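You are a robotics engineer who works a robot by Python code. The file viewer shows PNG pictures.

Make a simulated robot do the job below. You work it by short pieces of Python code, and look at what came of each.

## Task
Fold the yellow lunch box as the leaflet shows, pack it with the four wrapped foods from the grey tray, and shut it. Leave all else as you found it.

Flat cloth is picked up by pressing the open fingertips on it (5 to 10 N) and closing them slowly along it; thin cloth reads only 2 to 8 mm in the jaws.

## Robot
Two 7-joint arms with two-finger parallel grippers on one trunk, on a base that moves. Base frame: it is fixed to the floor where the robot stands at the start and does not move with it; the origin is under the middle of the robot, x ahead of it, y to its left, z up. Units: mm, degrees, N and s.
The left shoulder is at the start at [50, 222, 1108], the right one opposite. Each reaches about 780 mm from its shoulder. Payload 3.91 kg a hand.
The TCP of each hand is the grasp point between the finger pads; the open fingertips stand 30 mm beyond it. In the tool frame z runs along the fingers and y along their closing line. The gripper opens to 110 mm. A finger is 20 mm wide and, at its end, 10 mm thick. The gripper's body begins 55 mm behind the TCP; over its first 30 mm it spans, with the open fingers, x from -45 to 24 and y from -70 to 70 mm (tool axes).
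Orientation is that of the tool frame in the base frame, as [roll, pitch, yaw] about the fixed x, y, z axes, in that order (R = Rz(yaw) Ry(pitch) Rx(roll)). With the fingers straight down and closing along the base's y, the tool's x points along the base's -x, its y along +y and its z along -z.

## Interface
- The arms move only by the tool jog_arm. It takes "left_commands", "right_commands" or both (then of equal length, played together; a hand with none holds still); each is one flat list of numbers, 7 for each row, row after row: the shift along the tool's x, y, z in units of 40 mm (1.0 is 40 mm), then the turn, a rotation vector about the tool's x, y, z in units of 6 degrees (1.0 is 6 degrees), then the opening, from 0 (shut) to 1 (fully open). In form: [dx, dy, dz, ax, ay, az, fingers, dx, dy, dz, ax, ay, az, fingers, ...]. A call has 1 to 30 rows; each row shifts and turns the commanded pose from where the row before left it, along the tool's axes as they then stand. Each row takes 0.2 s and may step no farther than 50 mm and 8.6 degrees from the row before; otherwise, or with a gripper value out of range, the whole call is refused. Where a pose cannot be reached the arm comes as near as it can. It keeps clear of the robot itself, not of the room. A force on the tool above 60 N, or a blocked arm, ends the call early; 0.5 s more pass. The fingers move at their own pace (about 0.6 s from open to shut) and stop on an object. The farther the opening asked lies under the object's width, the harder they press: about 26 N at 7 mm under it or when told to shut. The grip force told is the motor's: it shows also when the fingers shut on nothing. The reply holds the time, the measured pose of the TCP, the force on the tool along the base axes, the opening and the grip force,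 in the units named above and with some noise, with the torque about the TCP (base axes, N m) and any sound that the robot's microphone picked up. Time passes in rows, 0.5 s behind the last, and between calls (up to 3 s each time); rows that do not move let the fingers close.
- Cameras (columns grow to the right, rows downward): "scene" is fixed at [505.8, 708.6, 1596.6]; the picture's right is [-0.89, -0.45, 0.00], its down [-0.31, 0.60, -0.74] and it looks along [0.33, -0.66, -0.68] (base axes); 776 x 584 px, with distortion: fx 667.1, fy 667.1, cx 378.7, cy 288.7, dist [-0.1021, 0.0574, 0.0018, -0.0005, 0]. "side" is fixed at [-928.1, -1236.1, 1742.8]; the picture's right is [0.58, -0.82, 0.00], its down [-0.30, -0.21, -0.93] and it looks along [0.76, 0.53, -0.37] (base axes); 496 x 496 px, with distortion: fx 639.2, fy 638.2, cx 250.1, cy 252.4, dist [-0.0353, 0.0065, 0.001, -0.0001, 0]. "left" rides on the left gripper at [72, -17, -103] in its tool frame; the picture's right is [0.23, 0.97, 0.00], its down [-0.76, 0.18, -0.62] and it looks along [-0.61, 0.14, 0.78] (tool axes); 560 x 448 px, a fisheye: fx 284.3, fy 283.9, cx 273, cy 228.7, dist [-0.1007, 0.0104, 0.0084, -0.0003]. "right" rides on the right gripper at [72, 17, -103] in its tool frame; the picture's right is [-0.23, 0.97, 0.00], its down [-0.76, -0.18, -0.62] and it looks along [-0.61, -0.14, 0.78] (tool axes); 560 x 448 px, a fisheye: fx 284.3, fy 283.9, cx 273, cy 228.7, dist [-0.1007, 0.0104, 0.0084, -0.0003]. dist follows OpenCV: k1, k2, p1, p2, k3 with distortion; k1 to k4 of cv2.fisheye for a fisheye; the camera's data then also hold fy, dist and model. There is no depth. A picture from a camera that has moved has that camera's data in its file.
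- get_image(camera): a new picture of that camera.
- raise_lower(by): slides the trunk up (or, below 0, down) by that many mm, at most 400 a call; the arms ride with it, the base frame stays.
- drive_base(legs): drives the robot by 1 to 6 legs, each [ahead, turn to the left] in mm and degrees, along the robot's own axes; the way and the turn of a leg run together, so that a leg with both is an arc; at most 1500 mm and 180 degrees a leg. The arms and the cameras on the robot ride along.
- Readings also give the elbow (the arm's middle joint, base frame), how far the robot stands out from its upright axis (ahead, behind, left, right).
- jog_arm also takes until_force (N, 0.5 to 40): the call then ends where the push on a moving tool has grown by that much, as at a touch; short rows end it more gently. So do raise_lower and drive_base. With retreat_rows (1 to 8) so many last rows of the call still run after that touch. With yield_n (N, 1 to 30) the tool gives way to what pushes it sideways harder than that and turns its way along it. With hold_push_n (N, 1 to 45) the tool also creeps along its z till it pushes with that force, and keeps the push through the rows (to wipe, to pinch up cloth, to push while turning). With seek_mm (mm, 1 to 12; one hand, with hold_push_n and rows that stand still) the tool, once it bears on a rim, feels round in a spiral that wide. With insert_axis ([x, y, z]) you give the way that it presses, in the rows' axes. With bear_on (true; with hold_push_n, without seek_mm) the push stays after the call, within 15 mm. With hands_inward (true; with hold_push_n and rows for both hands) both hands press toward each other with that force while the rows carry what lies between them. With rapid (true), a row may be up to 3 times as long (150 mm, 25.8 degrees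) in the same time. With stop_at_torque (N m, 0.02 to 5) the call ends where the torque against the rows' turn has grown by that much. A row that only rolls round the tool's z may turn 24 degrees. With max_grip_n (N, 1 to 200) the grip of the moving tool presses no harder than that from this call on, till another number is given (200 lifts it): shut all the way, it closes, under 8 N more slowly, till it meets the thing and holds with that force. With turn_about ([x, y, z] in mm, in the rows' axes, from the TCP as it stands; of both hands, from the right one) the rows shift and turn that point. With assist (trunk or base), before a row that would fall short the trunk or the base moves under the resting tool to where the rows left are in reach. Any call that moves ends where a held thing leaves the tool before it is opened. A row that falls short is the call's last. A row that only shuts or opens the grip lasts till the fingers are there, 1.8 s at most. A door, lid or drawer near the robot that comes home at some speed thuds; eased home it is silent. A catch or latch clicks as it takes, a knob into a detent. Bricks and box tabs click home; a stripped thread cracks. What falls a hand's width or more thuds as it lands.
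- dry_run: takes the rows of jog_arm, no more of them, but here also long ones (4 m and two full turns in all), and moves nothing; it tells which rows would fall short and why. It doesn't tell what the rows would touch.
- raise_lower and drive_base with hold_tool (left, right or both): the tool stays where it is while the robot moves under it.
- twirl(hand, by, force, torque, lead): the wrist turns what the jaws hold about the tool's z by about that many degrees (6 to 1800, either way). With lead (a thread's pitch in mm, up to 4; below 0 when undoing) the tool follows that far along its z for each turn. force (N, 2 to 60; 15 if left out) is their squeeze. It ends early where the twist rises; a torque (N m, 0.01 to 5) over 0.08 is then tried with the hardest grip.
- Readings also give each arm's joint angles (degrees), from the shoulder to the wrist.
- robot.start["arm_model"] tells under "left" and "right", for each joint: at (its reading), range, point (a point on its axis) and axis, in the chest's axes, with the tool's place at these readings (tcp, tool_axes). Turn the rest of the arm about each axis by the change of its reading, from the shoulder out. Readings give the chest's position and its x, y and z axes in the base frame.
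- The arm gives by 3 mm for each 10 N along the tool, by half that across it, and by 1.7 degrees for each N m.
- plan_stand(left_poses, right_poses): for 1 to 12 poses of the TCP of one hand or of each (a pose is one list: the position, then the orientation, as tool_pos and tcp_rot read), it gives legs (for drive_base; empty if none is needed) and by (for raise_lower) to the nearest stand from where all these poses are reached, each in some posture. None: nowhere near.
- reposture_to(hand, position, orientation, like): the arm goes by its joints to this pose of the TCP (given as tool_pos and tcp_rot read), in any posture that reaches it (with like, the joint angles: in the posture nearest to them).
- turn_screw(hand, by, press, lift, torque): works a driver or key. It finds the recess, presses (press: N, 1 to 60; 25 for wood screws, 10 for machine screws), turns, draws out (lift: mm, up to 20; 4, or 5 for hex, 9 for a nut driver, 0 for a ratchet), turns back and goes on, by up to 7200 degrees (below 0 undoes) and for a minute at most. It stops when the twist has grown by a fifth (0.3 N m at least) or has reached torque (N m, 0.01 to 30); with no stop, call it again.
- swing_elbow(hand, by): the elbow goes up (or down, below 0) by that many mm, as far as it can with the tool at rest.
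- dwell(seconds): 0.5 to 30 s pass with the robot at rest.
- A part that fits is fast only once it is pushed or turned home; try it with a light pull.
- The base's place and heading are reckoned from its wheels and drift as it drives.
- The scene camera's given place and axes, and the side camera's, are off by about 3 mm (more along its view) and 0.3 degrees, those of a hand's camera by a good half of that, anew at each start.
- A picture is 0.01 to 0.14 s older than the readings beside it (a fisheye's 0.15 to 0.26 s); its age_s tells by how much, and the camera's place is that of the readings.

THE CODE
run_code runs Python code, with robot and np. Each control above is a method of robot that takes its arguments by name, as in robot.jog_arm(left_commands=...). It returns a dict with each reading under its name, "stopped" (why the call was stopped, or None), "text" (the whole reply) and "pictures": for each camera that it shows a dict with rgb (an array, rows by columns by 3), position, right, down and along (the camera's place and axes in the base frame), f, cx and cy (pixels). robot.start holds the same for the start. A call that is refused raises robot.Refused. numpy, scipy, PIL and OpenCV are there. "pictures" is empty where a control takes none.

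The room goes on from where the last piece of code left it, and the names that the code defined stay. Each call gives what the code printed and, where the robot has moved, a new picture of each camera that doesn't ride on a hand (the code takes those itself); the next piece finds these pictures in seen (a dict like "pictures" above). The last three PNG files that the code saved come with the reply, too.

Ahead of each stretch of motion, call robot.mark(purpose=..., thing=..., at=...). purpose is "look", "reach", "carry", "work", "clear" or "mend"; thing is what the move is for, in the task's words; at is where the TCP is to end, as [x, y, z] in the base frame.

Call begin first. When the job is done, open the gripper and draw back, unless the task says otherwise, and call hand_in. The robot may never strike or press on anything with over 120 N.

Request:
begin()

```text
The code runs in /workdir/runs/start0.
time: 0.0
left_tool_pos: [396.8, 68.2, 1025.2]
left_tcp_rot: [179.9, 0.0, -180.0]
left_force: [0.9, -0.1, -0.5]
left_torque: [-0.03, -0.01, -0.01]
left_opening: 109.9
left_gripper_force: 0.0
left_joint angles: [100.3, 27.0, -81.8, 103.1, -77.9, 100.2, -102.2]
left_elbow: [318.5, 338.6, 1160.6]
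right_tool_pos: [339.3, -318.8, 1030.0]
right_tcp_rot: [180.0, 0.1, 180.0]
right_force: [0.2, 0.4, 0.4]
right_torque: [-0.01, -0.01, -0.01]
right_opening: 109.9
right_gripper_force: 0.1
right_joint angles: [-11.5, 120.5, 20.3, 120.5, -60.7, 80.6, -143.3]
right_elbow: [98.8, -473.4, 1258.1]
trunk travel left (down, up): [-350.0, 132.0]
robot x, y, heading: [-3.4, 0.7, -0.0]
stands out: [443.0, 293.0, 398.0, 550.0]
chest position: [-0.9, 1.7, 1107.6]
chest axes: [[1.0, 0.0, 0.0], [0.0, 1.0, 0.0], [0.0, 0.0, 1.0]]
at 0 s; pictures: scene, side
```

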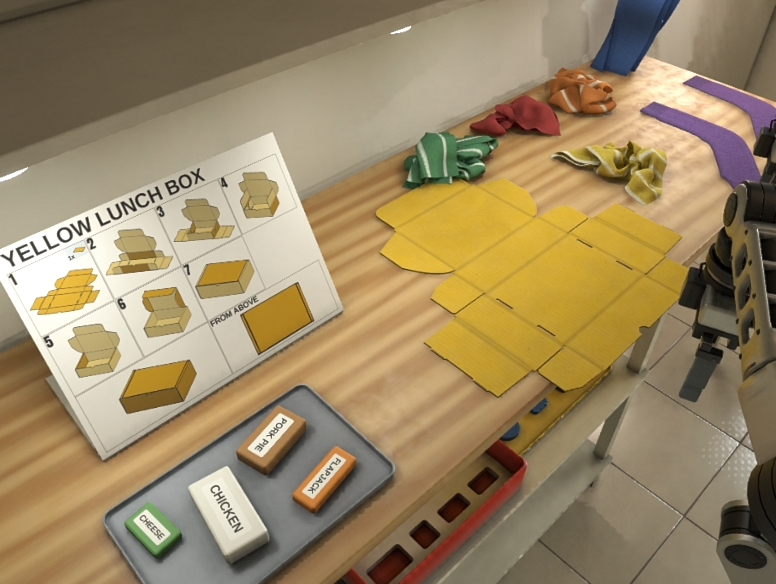

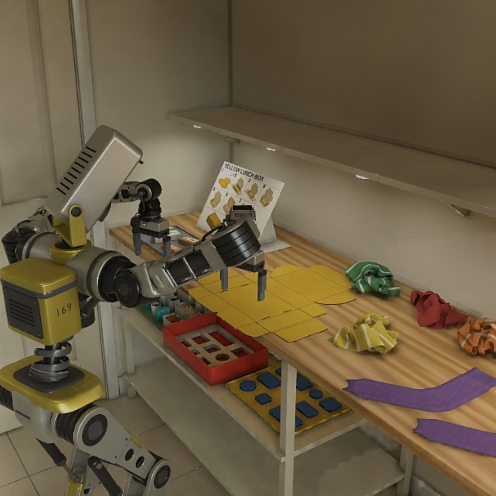

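```python
from PIL import Image
import cv2, json
print(robot.start.keys())
for k,v in robot.start.items():
    if k not in ('pictures','text'): print(k, v)
P=robot.start['pictures']
for c in P: print(c,{k:v for k,v in P[c].items() if k!='rgb'})
def sv(name,rgb,box=None,s=1):
    im=Image.fromarray(np.asarray(rgb).astype(np.uint8))
    if box: im=im.crop(box)
    if s!=1: im=im.resize((int(im.width*s),int(im.height*s)),Image.LANCZOS)
    im.save(name)
sv('leaf.png',P['scene']['rgb'],(0,120,360,470),4)
L=robot.get_image(camera='left'); R=robot.get_image(camera='right')
print(L.keys())
def pic(r,c):
    return r['pictures'][c] if 'pictures' in r else r
print({k:v for k,v in pic(L,'left').items() if k!='rgb'})
sv('l.png',pic(L,'left')['rgb'],None,2); sv('r.png',pic(R,'right')['rgb'],None,2)
```

```text
dict_keys(['stopped', 'text', 'time', 'left_tool_pos', 'left_tcp_rot', 'left_force', 'left_torque', 'left_opening', 'left_gripper_force', 'left_joint angles', 'left_elbow', 'right_tool_pos', 'right_tcp_rot', 'right_force', 'right_torque', 'right_opening', 'right_gripper_force', 'right_joint angles', 'right_elbow', 'trunk travel left (down, up)', 'robot x, y, heading', 'stands out', 'chest position', 'chest axes', 'pictures', 'arm_model'])
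stopped None
time 0.0
left_tool_pos [396.8, 68.2, 1025.2]
left_tcp_rot [179.9, 0.0, -180.0]
left_force [0.9, -0.1, -0.5]
left_torque [-0.03, -0.01, -0.01]
left_opening 109.9
left_gripper_force 0.0
left_joint angles [100.3, 27.0, -81.8, 103.1, -77.9, 100.2, -102.2]
left_elbow [318.5, 338.6, 1160.6]
right_tool_pos [339.3, -318.8, 1030.0]
right_tcp_rot [180.0, 0.1, 180.0]
right_force [0.2, 0.4, 0.4]
right_torque [-0.01, -0.01, -0.01]
right_opening 109.9
right_gripper_force 0.1
right_joint angles [-11.5, 120.5, 20.3, 120.5, -60.7, 80.6, -143.3]
right_elbow [98.8, -473.4, 1258.1]
trunk travel left (down, up) [-350.0, 132.0]
robot x, y, heading [-3.4, 0.7, -0.0]
stands out [443.0, 293.0, 398.0, 550.0]
chest position [-0.9, 1.7, 1107.6]
chest axes [[1.0, 0.0, 0.0], [0.0, 1.0, 0.0], [0.0, 0.0, 1.0]]
arm_model {'left': {'at': [100.32, 27.0, -81.83, 103.12, -77.93, 100.25, -102.16], 'range': [[-66.0, 170.0], [-23.0, 147.0], [-147.0, 147.0], [2.0, 144.0], [-164.0, 164.0], [-115.0, 115.0], [-172.0, 172.0]], 'point': [[50.0, 157.8, 0.0], [50.0, 222.2, 0.0], [128.3, 262.8, 14.3], [319.2, 339.7, 51.9], [357.2, 255.9, 72.5], [397.7, 67.5, 107.4], [397.7, 67.5, 52.4]], 'axis': [[0.0, -1.0, 0.0], [-0.1792, 0.0, 0.9838], [-0.8766, -0.4541, -0.1596], [0.2408, -0.1267, -0.9623], [-0.2069, 0.962, -0.1784], [0.9777, 0.2102, -0.0003], [0.0002, 0.0006, 1.0]], 'slides': [False, False, False, False, False, False, False], 'tcp': [397.7, 67.4, -82.6], 'tool_axes': [[-1.0, 0.0006, 0.0002], [0.0006, 1.0, -0.0006], [-0.0002, -0.0006, -1.0]]}, 'right': {'at': [-11.53, 120.54, 20.27, 120.54, -60.72, 80.61, -143.34], 'range': [[-66.0, 170.0], [-23.0, 147.0], [-147.0, 147.0], [2.0, 144.0], [-164.0, 164.0], [-115.0, 115.0], [-172.0, 172.0]], 'point': [[50.0, -157.8, 0.0], [50.0, -222.2, 0.0], [59.1, -299.1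, 44.5], [99.8, -475.0, 150.3], [184.4, -433.8, 144.9], [339.4, -318.3, 113.1], [339.4, -318.3, 58.1]], 'axis': [[0.0, -1.0, 0.0], [-0.9798, 0.0, 0.1999], [0.1016, -0.8613, 0.4979], [-0.178, 0.4767, 0.8609], [0.7914, 0.5893, -0.1627], [-0.5972, 0.8021, 0.0005], [0.0, 0.0006, -1.0]], 'slides': [False, False, False, False, False, False, False], 'tcp': [339.4, -318.2, -76.9], 'tool_axes': [[-1.0, -0.0002, 0.0], [-0.0002, 1.0, 0.0006], [0.0, 0.0006, -1.0]]}}
scene {'position': array([ 505.8,  708.6, 1596.6]), 'right': array([-0.8916, -0.4528,  0.    ]), 'down': array([-0.3057,  0.602 , -0.7377]), 'along': array([ 0.334 , -0.6577, -0.6752]), 'f': 667.1, 'cx': 378.7, 'cy': 288.7, 'fy': 667.1, 'dist': array([-0.1021,  0.0574,  0.0018, -0.0005,  0.    ]), 'model': 'radial', 'age_s': 0.048}
right {'position': array([ 267.8, -301. , 1134.3]), 'right': array([2.267e-01, 9.740e-01, 8.000e-04]), 'down': array([ 0.762 , -0.178 ,  0.6226]), 'along': array([ 0.6066, -0.1405, -0.7825]), 'f': 284.3, 'cx': 273.0, 'cy': 228.7, 'fy': 283.9, 'dist': array([-0.1007,  0.0104,  0.0084, -0.0003]), 'model': 'fisheye', 'age_s': 0.216}
left {'position': array([ 325.1,   51. , 1127.9]), 'right': array([-0.2264,  0.9741, -0.0018]), 'down': array([0.7615, 0.1782, 0.6231]), 'along': array([ 0.6072,  0.1397, -0.7822]), 'f': 284.3, 'cx': 273.0, 'cy': 228.7, 'fy': 283.9, 'dist': array([-0.1007,  0.0104,  0.0084, -0.0003]), 'model': 'fisheye', 'age_s': 0.234}
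side {'position': array([ -928.1, -1236.1,  1742.8]), 'right': array([ 0.5758, -0.8176,  0.    ]), 'down': array([-0.3024, -0.213 , -0.9291]), 'along': array([ 0.7596,  0.5349, -0.3699]), 'f': 639.2, 'cx': 250.1, 'cy': 252.4, 'fy': 638.2, 'dist': array([-0.0353,  0.0065,  0.001 , -0.0001,  0.    ]), 'model': 'radial', 'age_s': 0.021}
dict_keys(['stopped', 'text', 'taken', 'pictures'])
{'position': array([ 325.1,   51. , 1127.9]), 'right': array([-0.2264,  0.9741, -0.0018]), 'down': array([0.7615, 0.1782, 0.6231]), 'along': array([ 0.6072,  0.1397, -0.7822]), 'f': 284.3, 'cx': 273.0, 'cy': 228.7, 'fy': 283.9, 'dist': array([-0.1007,  0.0104,  0.0084, -0.0003]), 'model': 'fisheye', 'age_s': 0.234}
at 0 s; pictures: leaf.png, l.png, r.png
```

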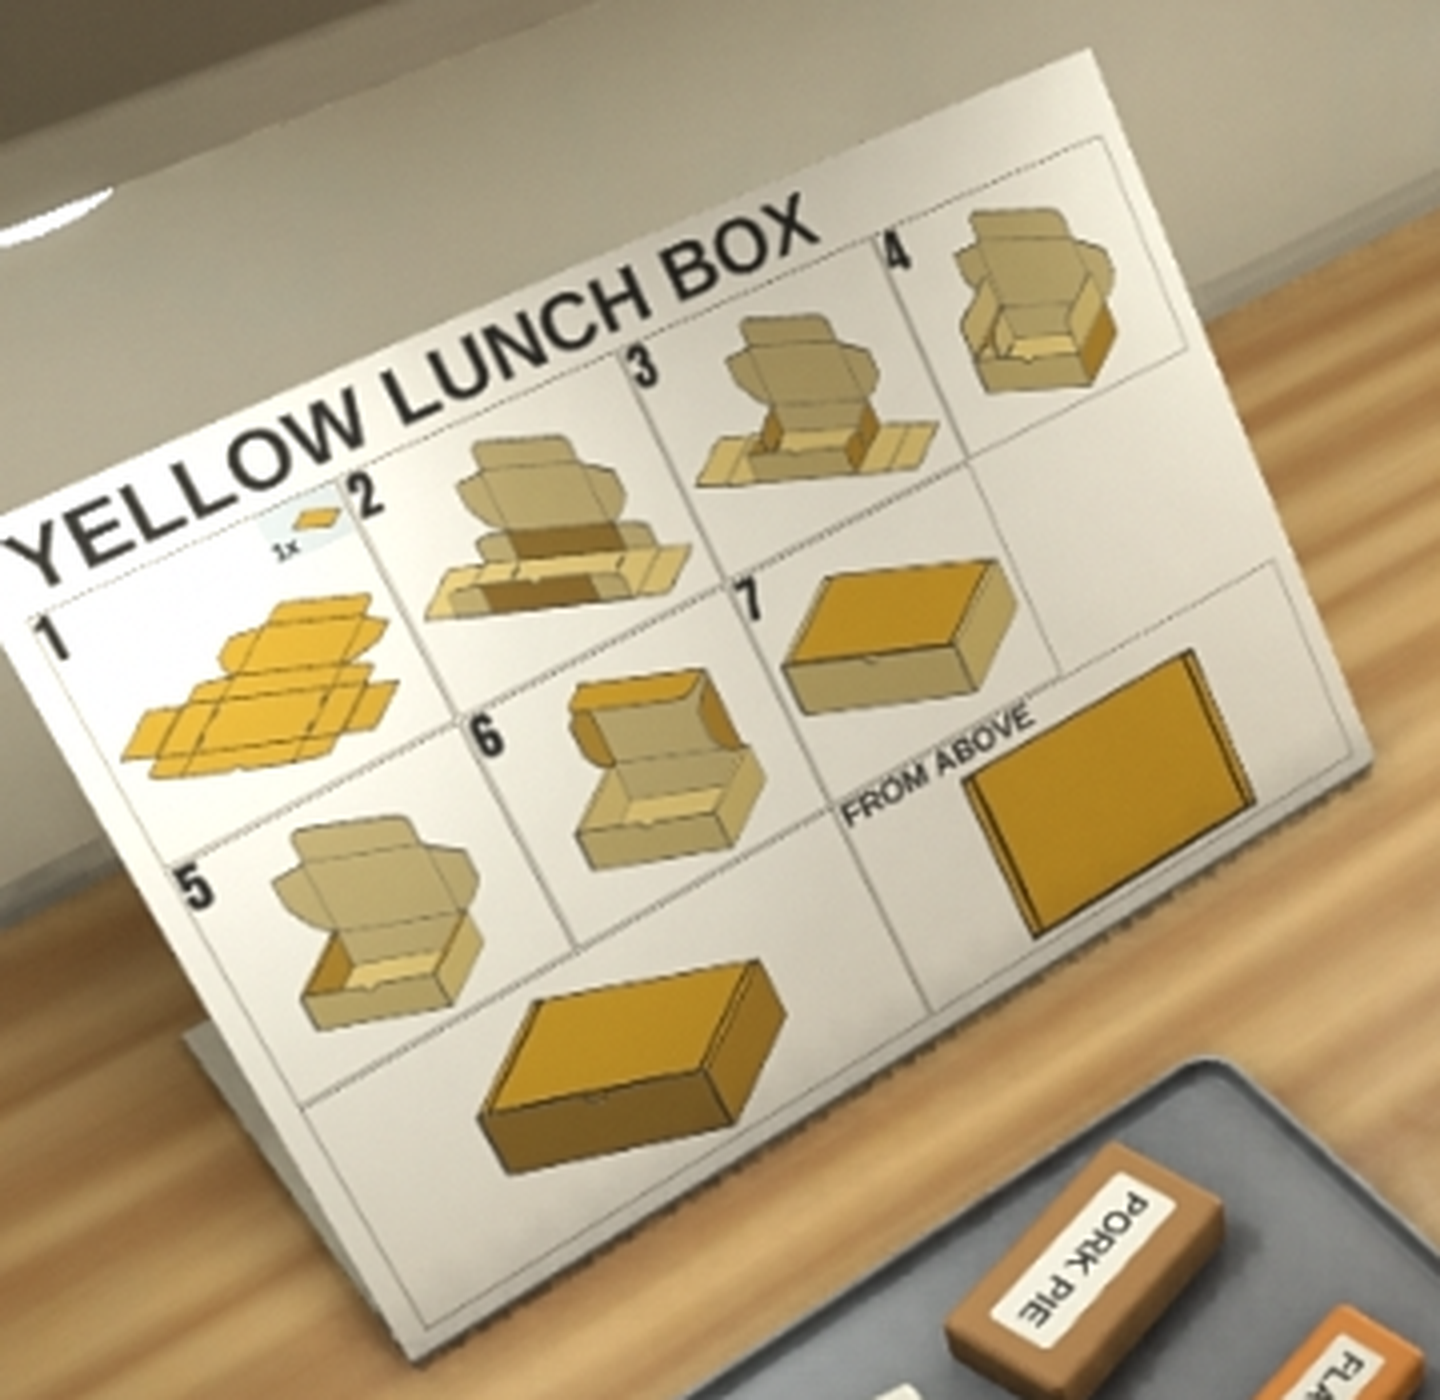

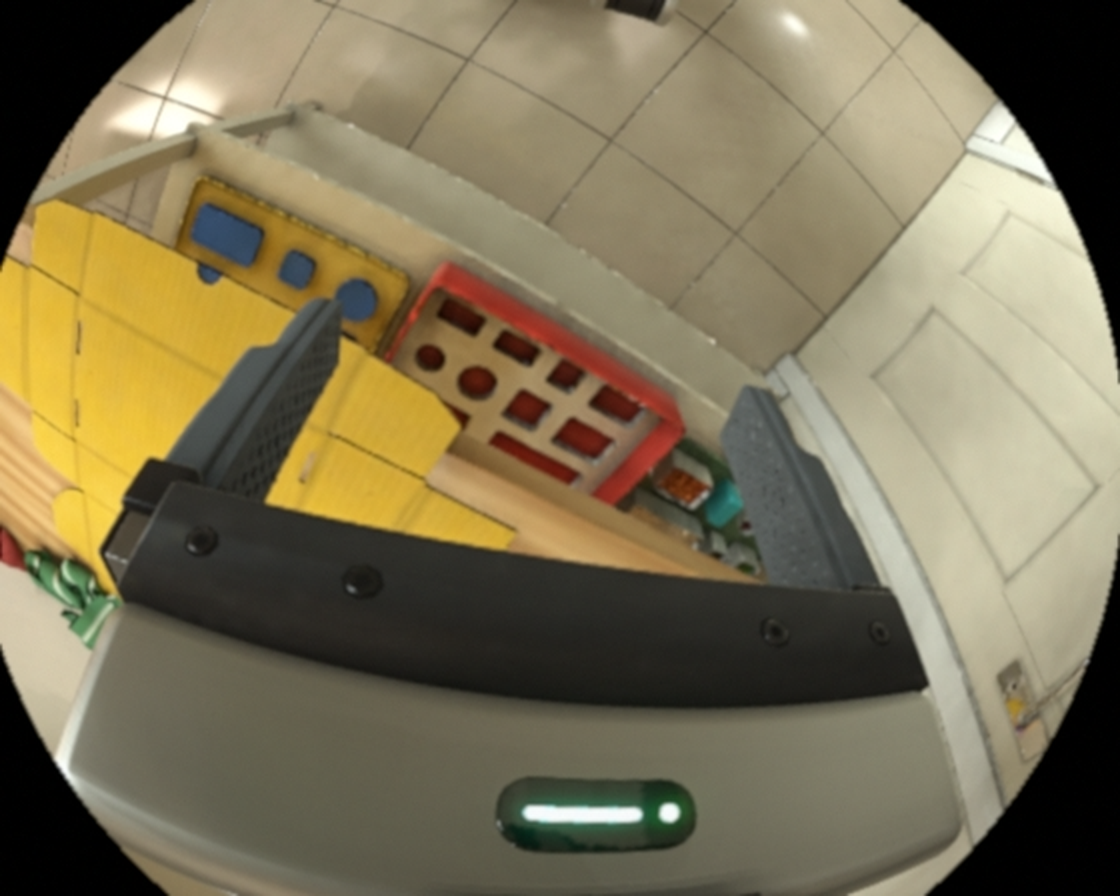

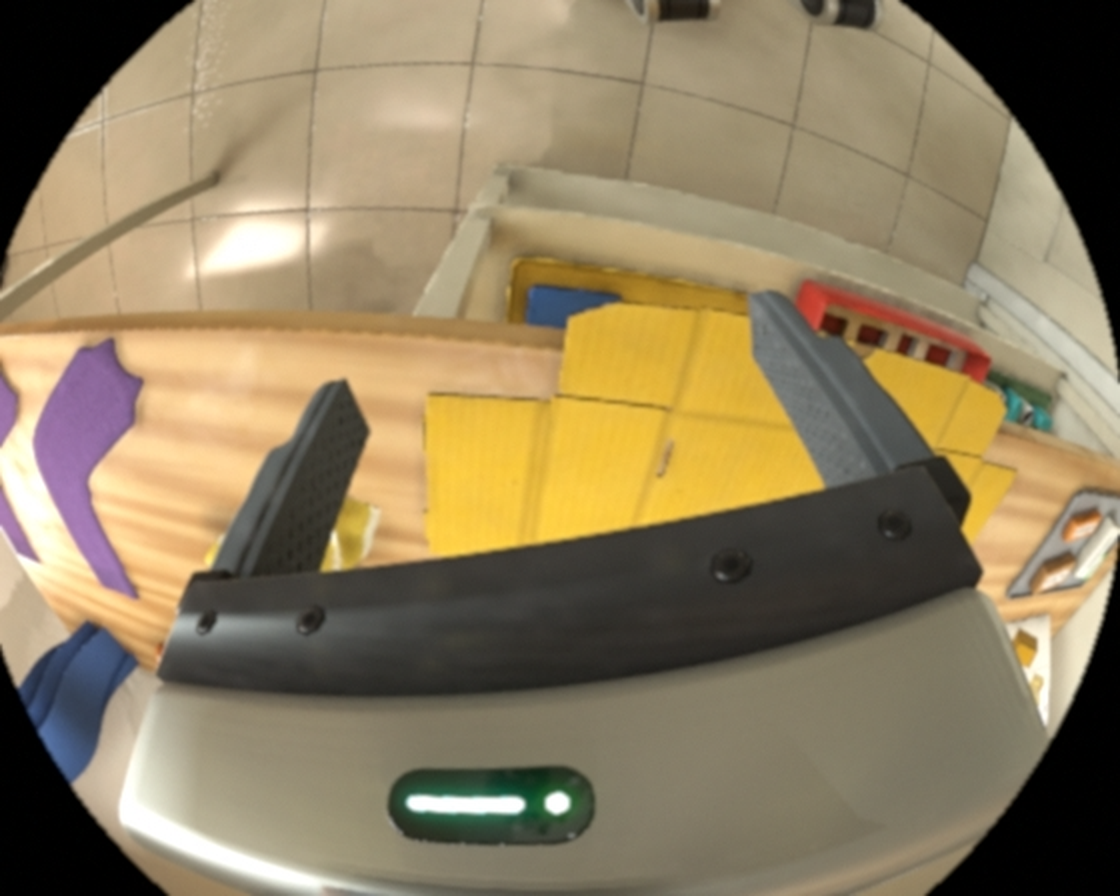

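```python
from scipy.spatial.transform import Rotation as Rot
np.set_printoptions(precision=1,suppress=True,linewidth=150)
def getp(c,n=1):
    ps=[robot.get_image(camera=c)['pictures'][c] for i in range(n)]
    p=dict(ps[-1]); p['rgb']=np.mean([q['rgb'].astype(float) for q in ps],0).round().astype(np.uint8); return p
def Kmat(p): return np.array([[p['f'],0,p['cx']],[0,p.get('fy',p['f']),p['cy']],[0,0,1.]])
def Rcam(p):
    M=np.array([p['right'],p['down'],p['along']],float); u,s,vt=np.linalg.svd(M); return u@vt
def proj(p,X):
    X=np.atleast_2d(np.asarray(X,float)); Xc=(X-p['position'])@Rcam(p).T
    d=p['dist']
    if p['model']=='fisheye':
        r=np.hypot(Xc[:,0],Xc[:,1])+1e-9; th=np.arctan2(r,Xc[:,2]); td=th*(1+d[0]*th**2+d[1]*th**4+d[2]*th**6+d[3]*th**8)
        x=Xc[:,0]/r*td; y=Xc[:,1]/r*td
    else:
        a=Xc[:,0]/Xc[:,2]; b=Xc[:,1]/Xc[:,2]; r2=a*a+b*b; k=1+d[0]*r2+d[1]*r2**2+d[4]*r2**3
        x=a*k+2*d[2]*a*b+d[3]*(r2+2*a*a); y=b*k+d[2]*(r2+2*b*b)+2*d[3]*a*b
    return np.c_[x*p['f']+p['cx'],y*p.get('fy',p['f'])+p['cy']]
def ray(p,uv):
    u,v=uv; d=p['dist']
    if p['model']=='fisheye':
        x=(u-p['cx'])/p['f']; y=(v-p['cy'])/p['fy']; td=np.hypot(x,y)+1e-12; th=td
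        for i in range(30):
            th-= (th*(1+d[0]*th**2+d[1]*th**4+d[2]*th**6+d[3]*th**8)-td)/(1+3*d[0]*th**2+5*d[1]*th**4+7*d[2]*th**6+9*d[3]*th**8)
        r=np.array([x/td*np.sin(th),y/td*np.sin(th),np.cos(th)])
    else:
        q=cv2.undistortPoints(np.array([[[u,v]]],float),Kmat(p),np.array(d,float))[0,0]; r=np.array([q[0],q[1],1]); r/=np.linalg.norm(r)
    return Rcam(p).T@r
def onz(p,uv,z):
    r=ray(p,uv); t=(z-p['position'][2])/r[2]; return p['position']+t*r
def tri(*obs):
    A=np.zeros((3,3)); b=np.zeros(3)
    for p,uv in obs:
        r=ray(p,uv); M=np.eye(3)-np.outer(r,r); A+=M; b+=M@p['position']
    X=np.linalg.solve(A,b); return X,[float(np.round(np.linalg.norm(proj(p,X)[0]-uv),1)) for p,uv in obs]
def crop(name,p,box,s,step=20):
    im=Image.fromarray(p['rgb']).crop(box); im=im.resize((im.width*s,im.height*s),Image.BICUBIC); a=np.array(im).copy()
    for u in range((box[0]//step+1)*step,box[2],step):
        X=int((u-box[0]+.5)*s); cv2.line(a,(X,0),(X,10),(0,0,255),1); cv2.putText(a,str(u),(X-12,22),0,.4,(0,0,255),1)
    for v in range((box[1]//step+1)*step,box[3],step):
        Y=int((v-box[1]+.5)*s); cv2.line(a,(0,Y),(10,Y),(0,0,255),1); cv2.putText(a,str(v),(12,Y+4),0,.4,(0,0,255),1)
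    Image.fromarray(a).save(name)
S0=getp('scene',8); D0=getp('side',8); L0=getp('left',4); R0=getp('right',4)
crop('a.png',S0,(360,160,710,410),4); crop('b.png',D0,(170,250,370,360),7)
sv('leaf.png',S0['rgb'],(70,150,310,350),6)
```

```text
at 0 s; pictures: a.png, b.png, leaf.png
```

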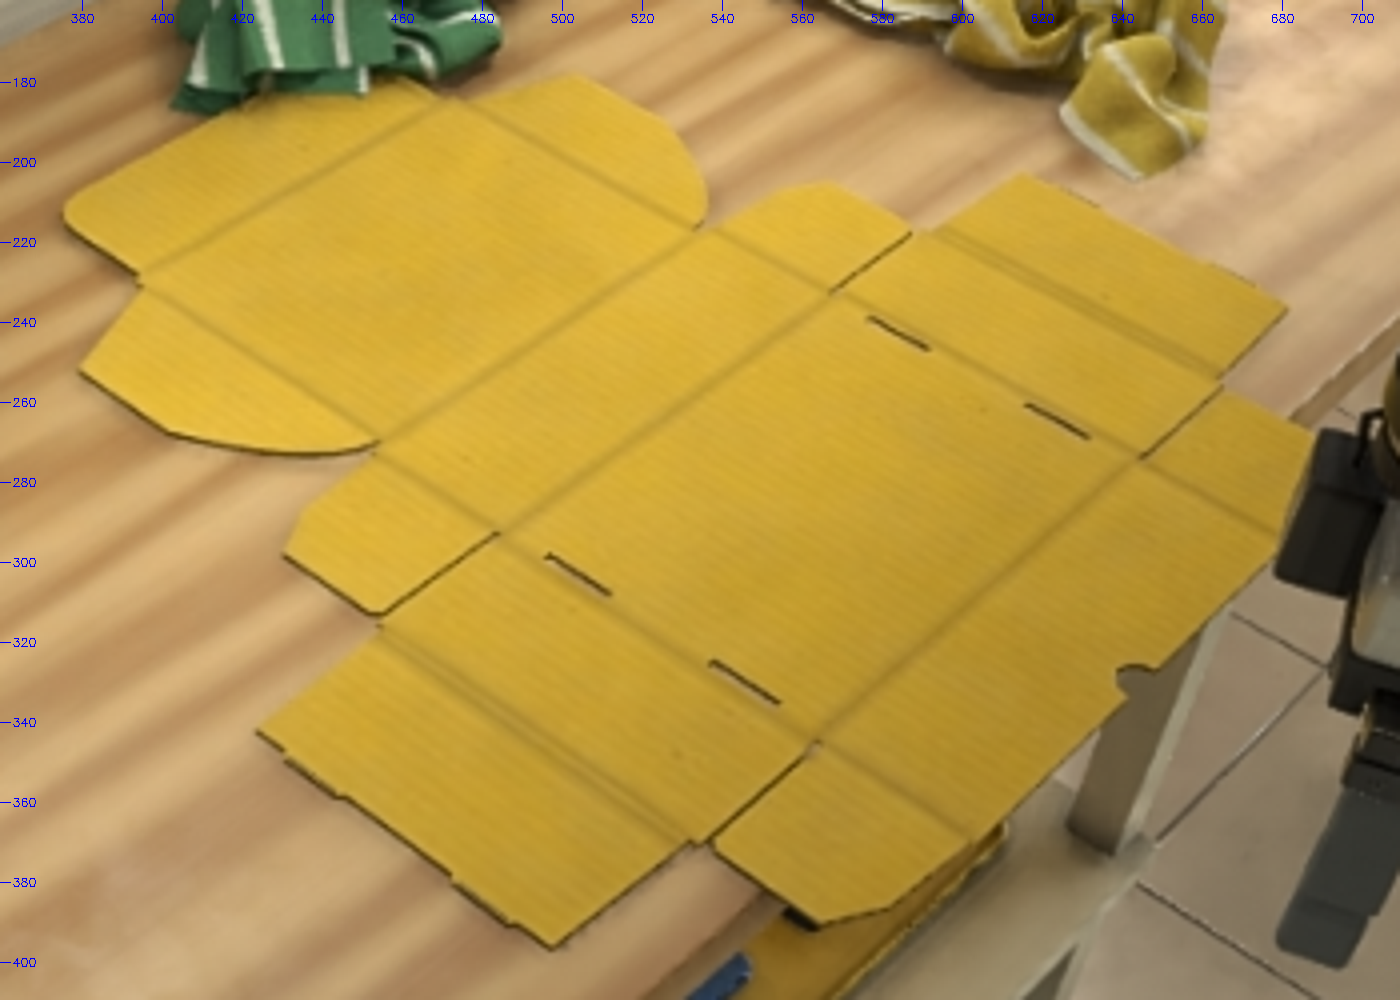

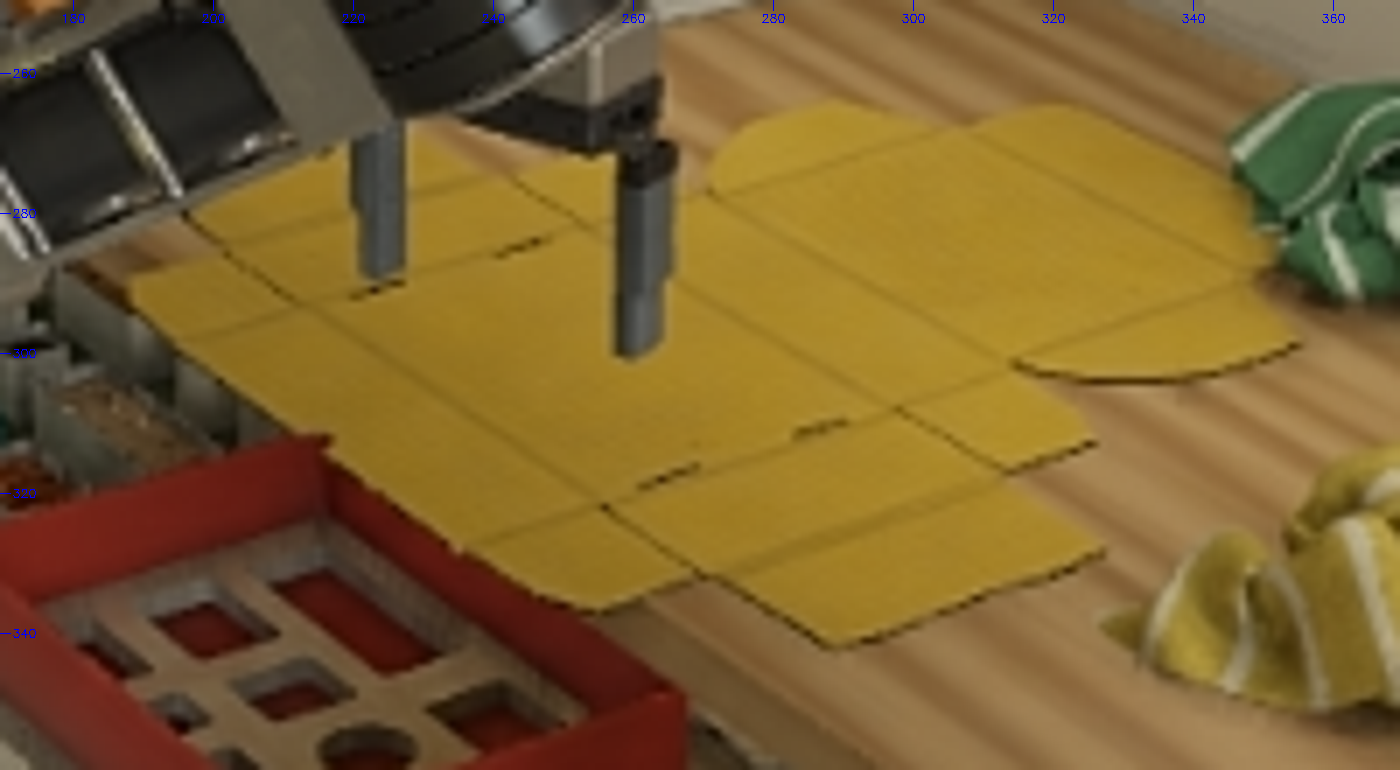

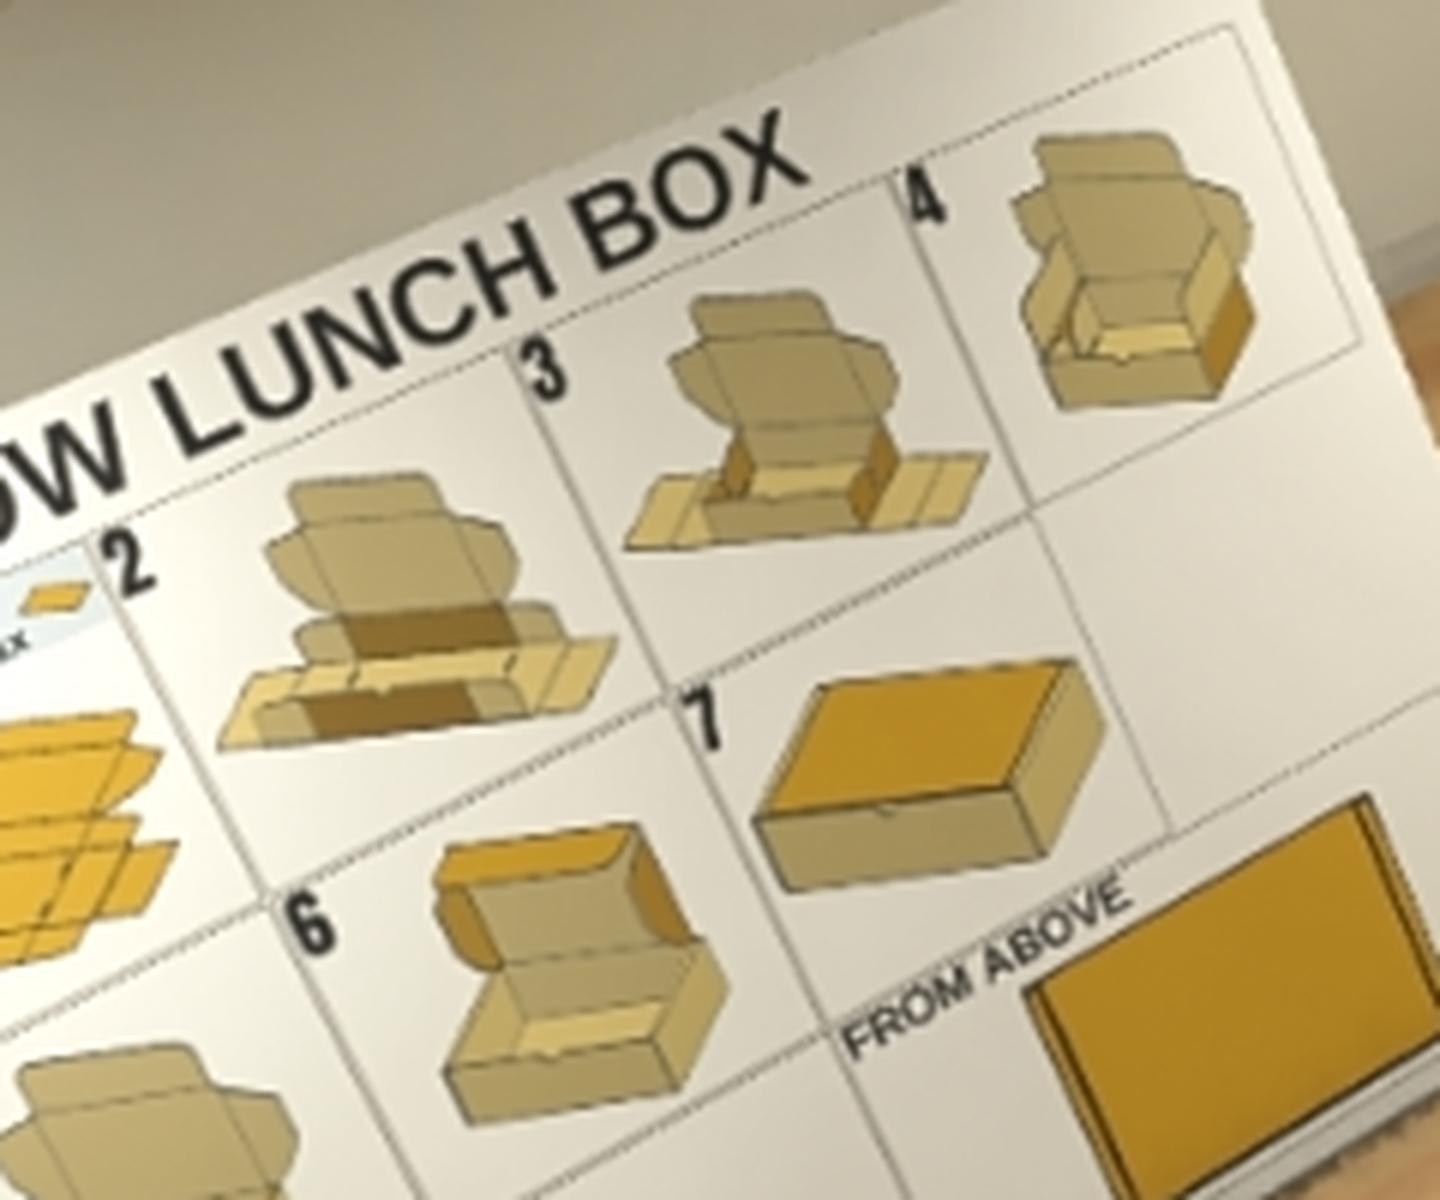

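```python
def s_(x,y): return (360+x/4-.5,160+y/4-.5)
def d_(x,y): return (170+x/7-.5,250+y/7-.5)
def h_(x,y): return (x/2-.5,y/2-.5)
pairs={'FR':((1142,458),(601,506)),'BR':((832,291),(895,407)),'FL':((820,742),(300,303)),'BL':((498,533),(590,228)),'Rf':((1288,309),(835,647)),'Rb':((1022,174),(1105,550)),'lidR':((703,224),(1012,362)),'lidL':((380,441),(708,191))}
for k,(a,b) in pairs.items(): print(k,tri((S0,s_(*a)),(D0,d_(*b))))
print(tri((S0,s_(1142,458)),(R0,h_(668,409))))
print(tri((S0,s_(1288,309)),(R0,h_(427,394))))
print(tri((S0,s_(820,742)),(L0,h_(330,434))))
print(tri((S0,s_(1142,458)),(L0,h_(80,293))))
print(tri((S0,s_(552,946)),(L0,h_(516,530))))
print(tri((R0,h_(668,409)),(L0,h_(80,293))))
```

```text
FR (array([ 479.3, -268.1,  840.8]), [2.3, 1.3])
BR (array([ 633.1, -321.7,  840.9]), [2.1, 1.2])
FL (array([562. , -38.2, 842.1]), [2.4, 1.1])
BL (array([716. , -96.6, 839.1]), [2.0, 1.0])
Rf (array([ 436.2, -412.7,  838.9]), [1.9, 1.2])
Rb (array([ 572.8, -462.1,  839. ]), [2.1, 1.4])
lidR (array([ 702.1, -342.5,  842. ]), [2.2, 1.3])
lidL (array([ 780.3, -123.7,  843.1]), [2.2, 1.1])
(array([ 479.2, -271.4,  839. ]), [2.1, 2.8])
(array([ 435.6, -419. ,  834.8]), [1.9, 2.8])
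(array([564.5, -45.3, 837.4]), [0.6, 0.7])
(array([ 481.4, -291.6,  825.7]), [0.3, 0.3])
(array([624.5,  95.6, 835.8]), [1.0, 0.9])
(array([ 471.9, -270.6,  843.5]), [0.0, 0.0])
at 0 s; pictures: none, as the robot has not moved
```

```python
def rect(p,z,x0,x1,y0,y1,s=2,name=None,grid=50):
    # up = +x, left=+y
    H=int((x1-x0)*s); W=int((y1-y0)*s)
    xx=x1-(np.arange(H)+.5)/s; yy=y1-(np.arange(W)+.5)/s
    X,Y=np.meshgrid(xx,yy,indexing='ij')
    uv=proj(p,np.c_[X.ravel(),Y.ravel(),np.full(X.size,z)]).reshape(H,W,2).astype(np.float32)
    a=cv2.remap(p['rgb'],uv[...,0],uv[...,1],cv2.INTER_CUBIC)
    for x in range(int(np.ceil(x0/grid)*grid),int(x1),grid):
        r=int((x1-x)*s); cv2.putText(a,str(x),(2,r+4),0,.45,(0,0,255),1)
        for y in range(int(np.ceil(y0/grid)*grid),int(y1),grid):
            c=int((y1-y)*s); cv2.drawMarker(a,(c,r),(0,0,255),0,6,1)
    for y in range(int(np.ceil(y0/grid)*grid),int(y1),grid):
        cv2.putText(a,str(y),(int((y1-y)*s)-15,14),0,.45,(0,0,255),1)
    if name: Image.fromarray(a).save(name)
    return a
rect(S0,840,350,1100,-600,150,2,'a.png'); rect(S0,840,300,1200,-900,750,1,'b.png',100); rect(R0,840,350,700,-550,100,2,'c.png');
```

```text
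at 0 s; pictures: a.png, b.png, c.png
```

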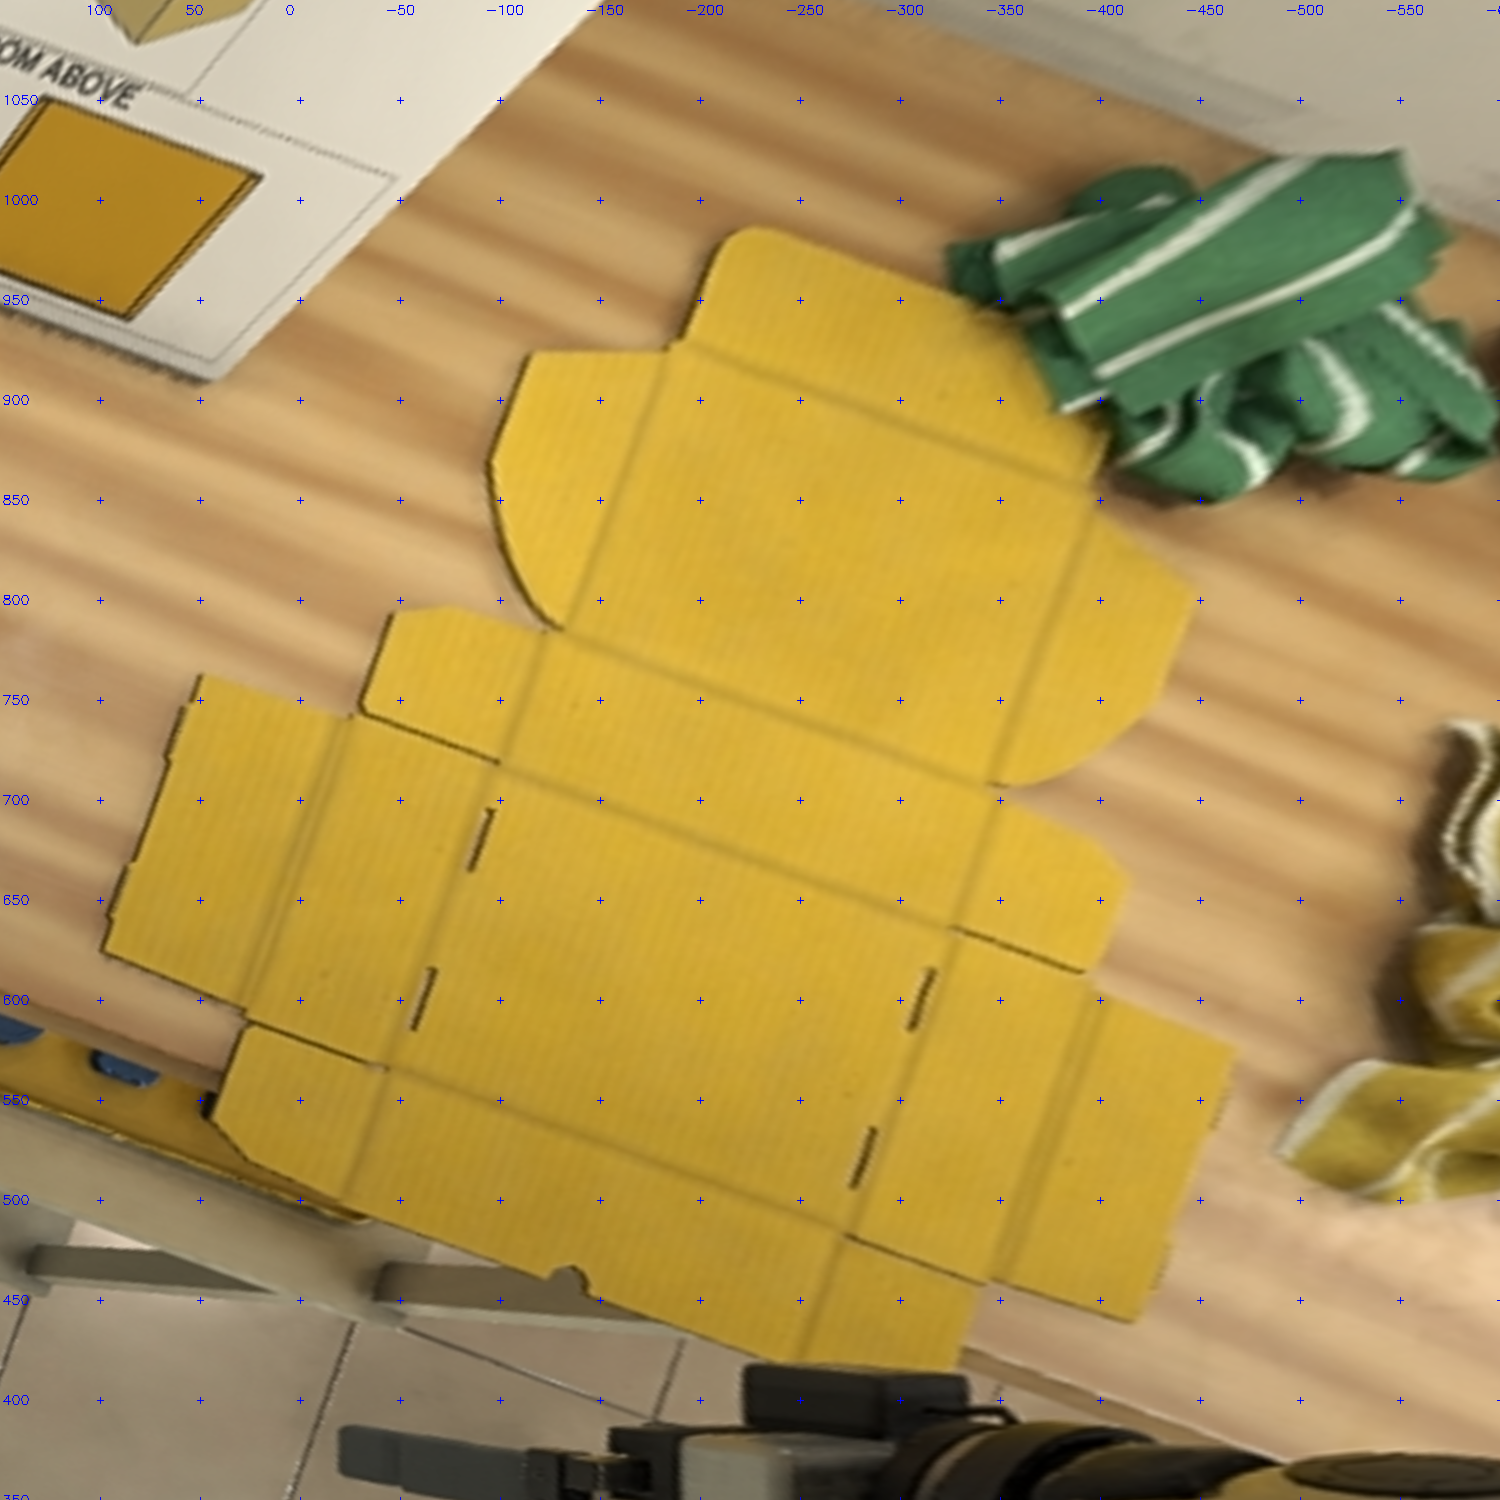

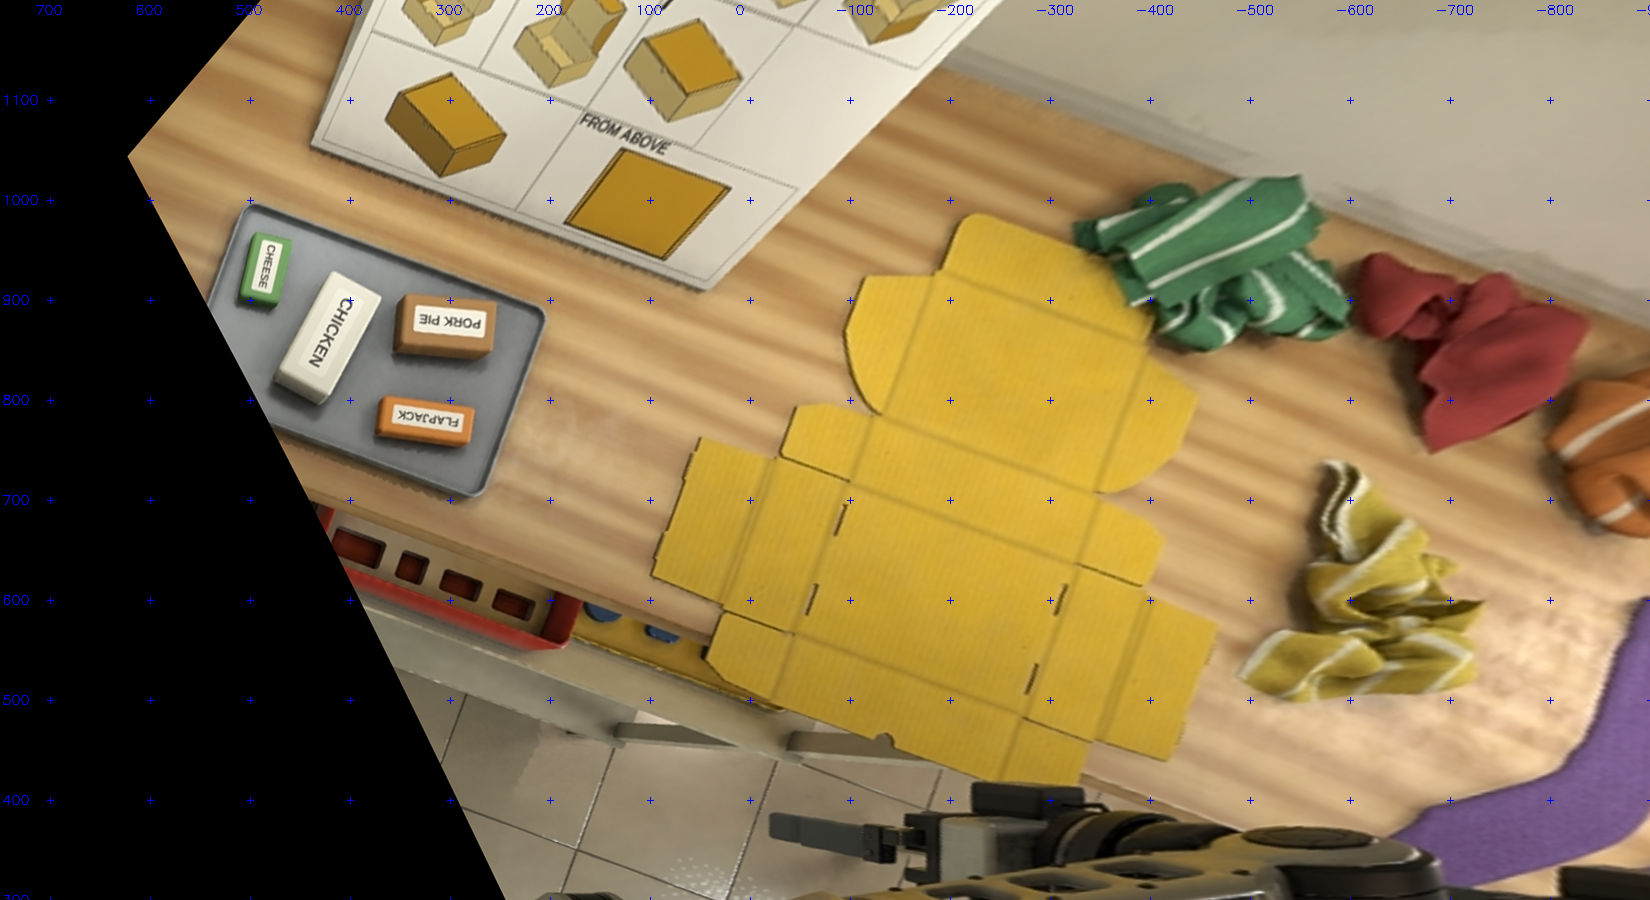

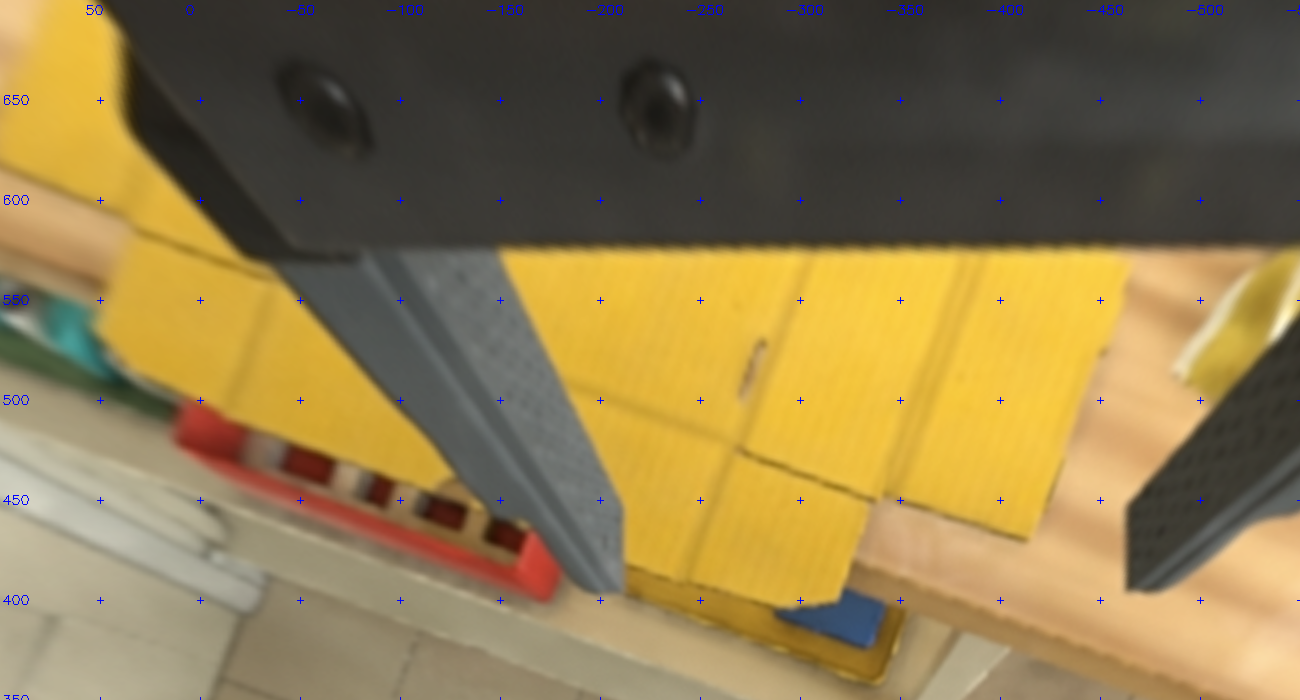

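```python
def mkframe(o,yaw):
    T=np.eye(4); T[:3,:3]=Rot.from_euler('z',yaw,degrees=True).as_matrix(); T[:3,3]=o; return T
def tf(T,X): return np.asarray(X,float)@T[:3,:3].T+T[:3,3]
def rectF(p,T,z,x0,x1,y0,y1,s=2,name=None,grid=20):
    H=int((x1-x0)*s); W=int((y1-y0)*s)
    xx=x1-(np.arange(H)+.5)/s; yy=y1-(np.arange(W)+.5)/s
    X,Y=np.meshgrid(xx,yy,indexing='ij')
    uv=proj(p,tf(T,np.c_[X.ravel(),Y.ravel(),np.full(X.size,z)])).reshape(H,W,2).astype(np.float32)
    a=cv2.remap(p['rgb'],uv[...,0],uv[...,1],cv2.INTER_CUBIC)
    for x in range(int(np.ceil(x0/grid)*grid),int(x1),grid):
        r=int((x1-x)*s); cv2.putText(a,str(x),(2,r+4),0,.4,(0,0,255),1)
        for y in range(int(np.ceil(y0/grid)*grid),int(y1),grid):
            c=int((y1-y)*s); cv2.drawMarker(a,(c,r),(0,0,255),0,4,1)
    for y in range(int(np.ceil(y0/grid)*grid),int(y1),grid):
        cv2.putText(a,str(y),(int((y1-y)*s)-15,14),0,.4,(0,0,255),1)
    if name: Image.fromarray(a).save(name)
    return a
C=[onz(S0,s_(*pairs[k][0]),840) for k in ('FR','BR','FL','BL')]; print(C)
c0=np.mean(C,0); print(c0)
B=mkframe(c0,-19.6)
rectF(S0,B,0,-180,400,-300,300,2.5,'a.png');
rectF(D0,B,0,-180,400,-300,300,2.5,'b.png');
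```

```text
[array([ 481.9, -273.9,  840. ]), array([ 636.1, -328. ,  840. ]), array([564.8, -43.8, 840. ]), array([718.5, -99.3, 840. ])]
[ 600.4 -186.3  840. ]
at 0 s; pictures: a.png, b.png
```

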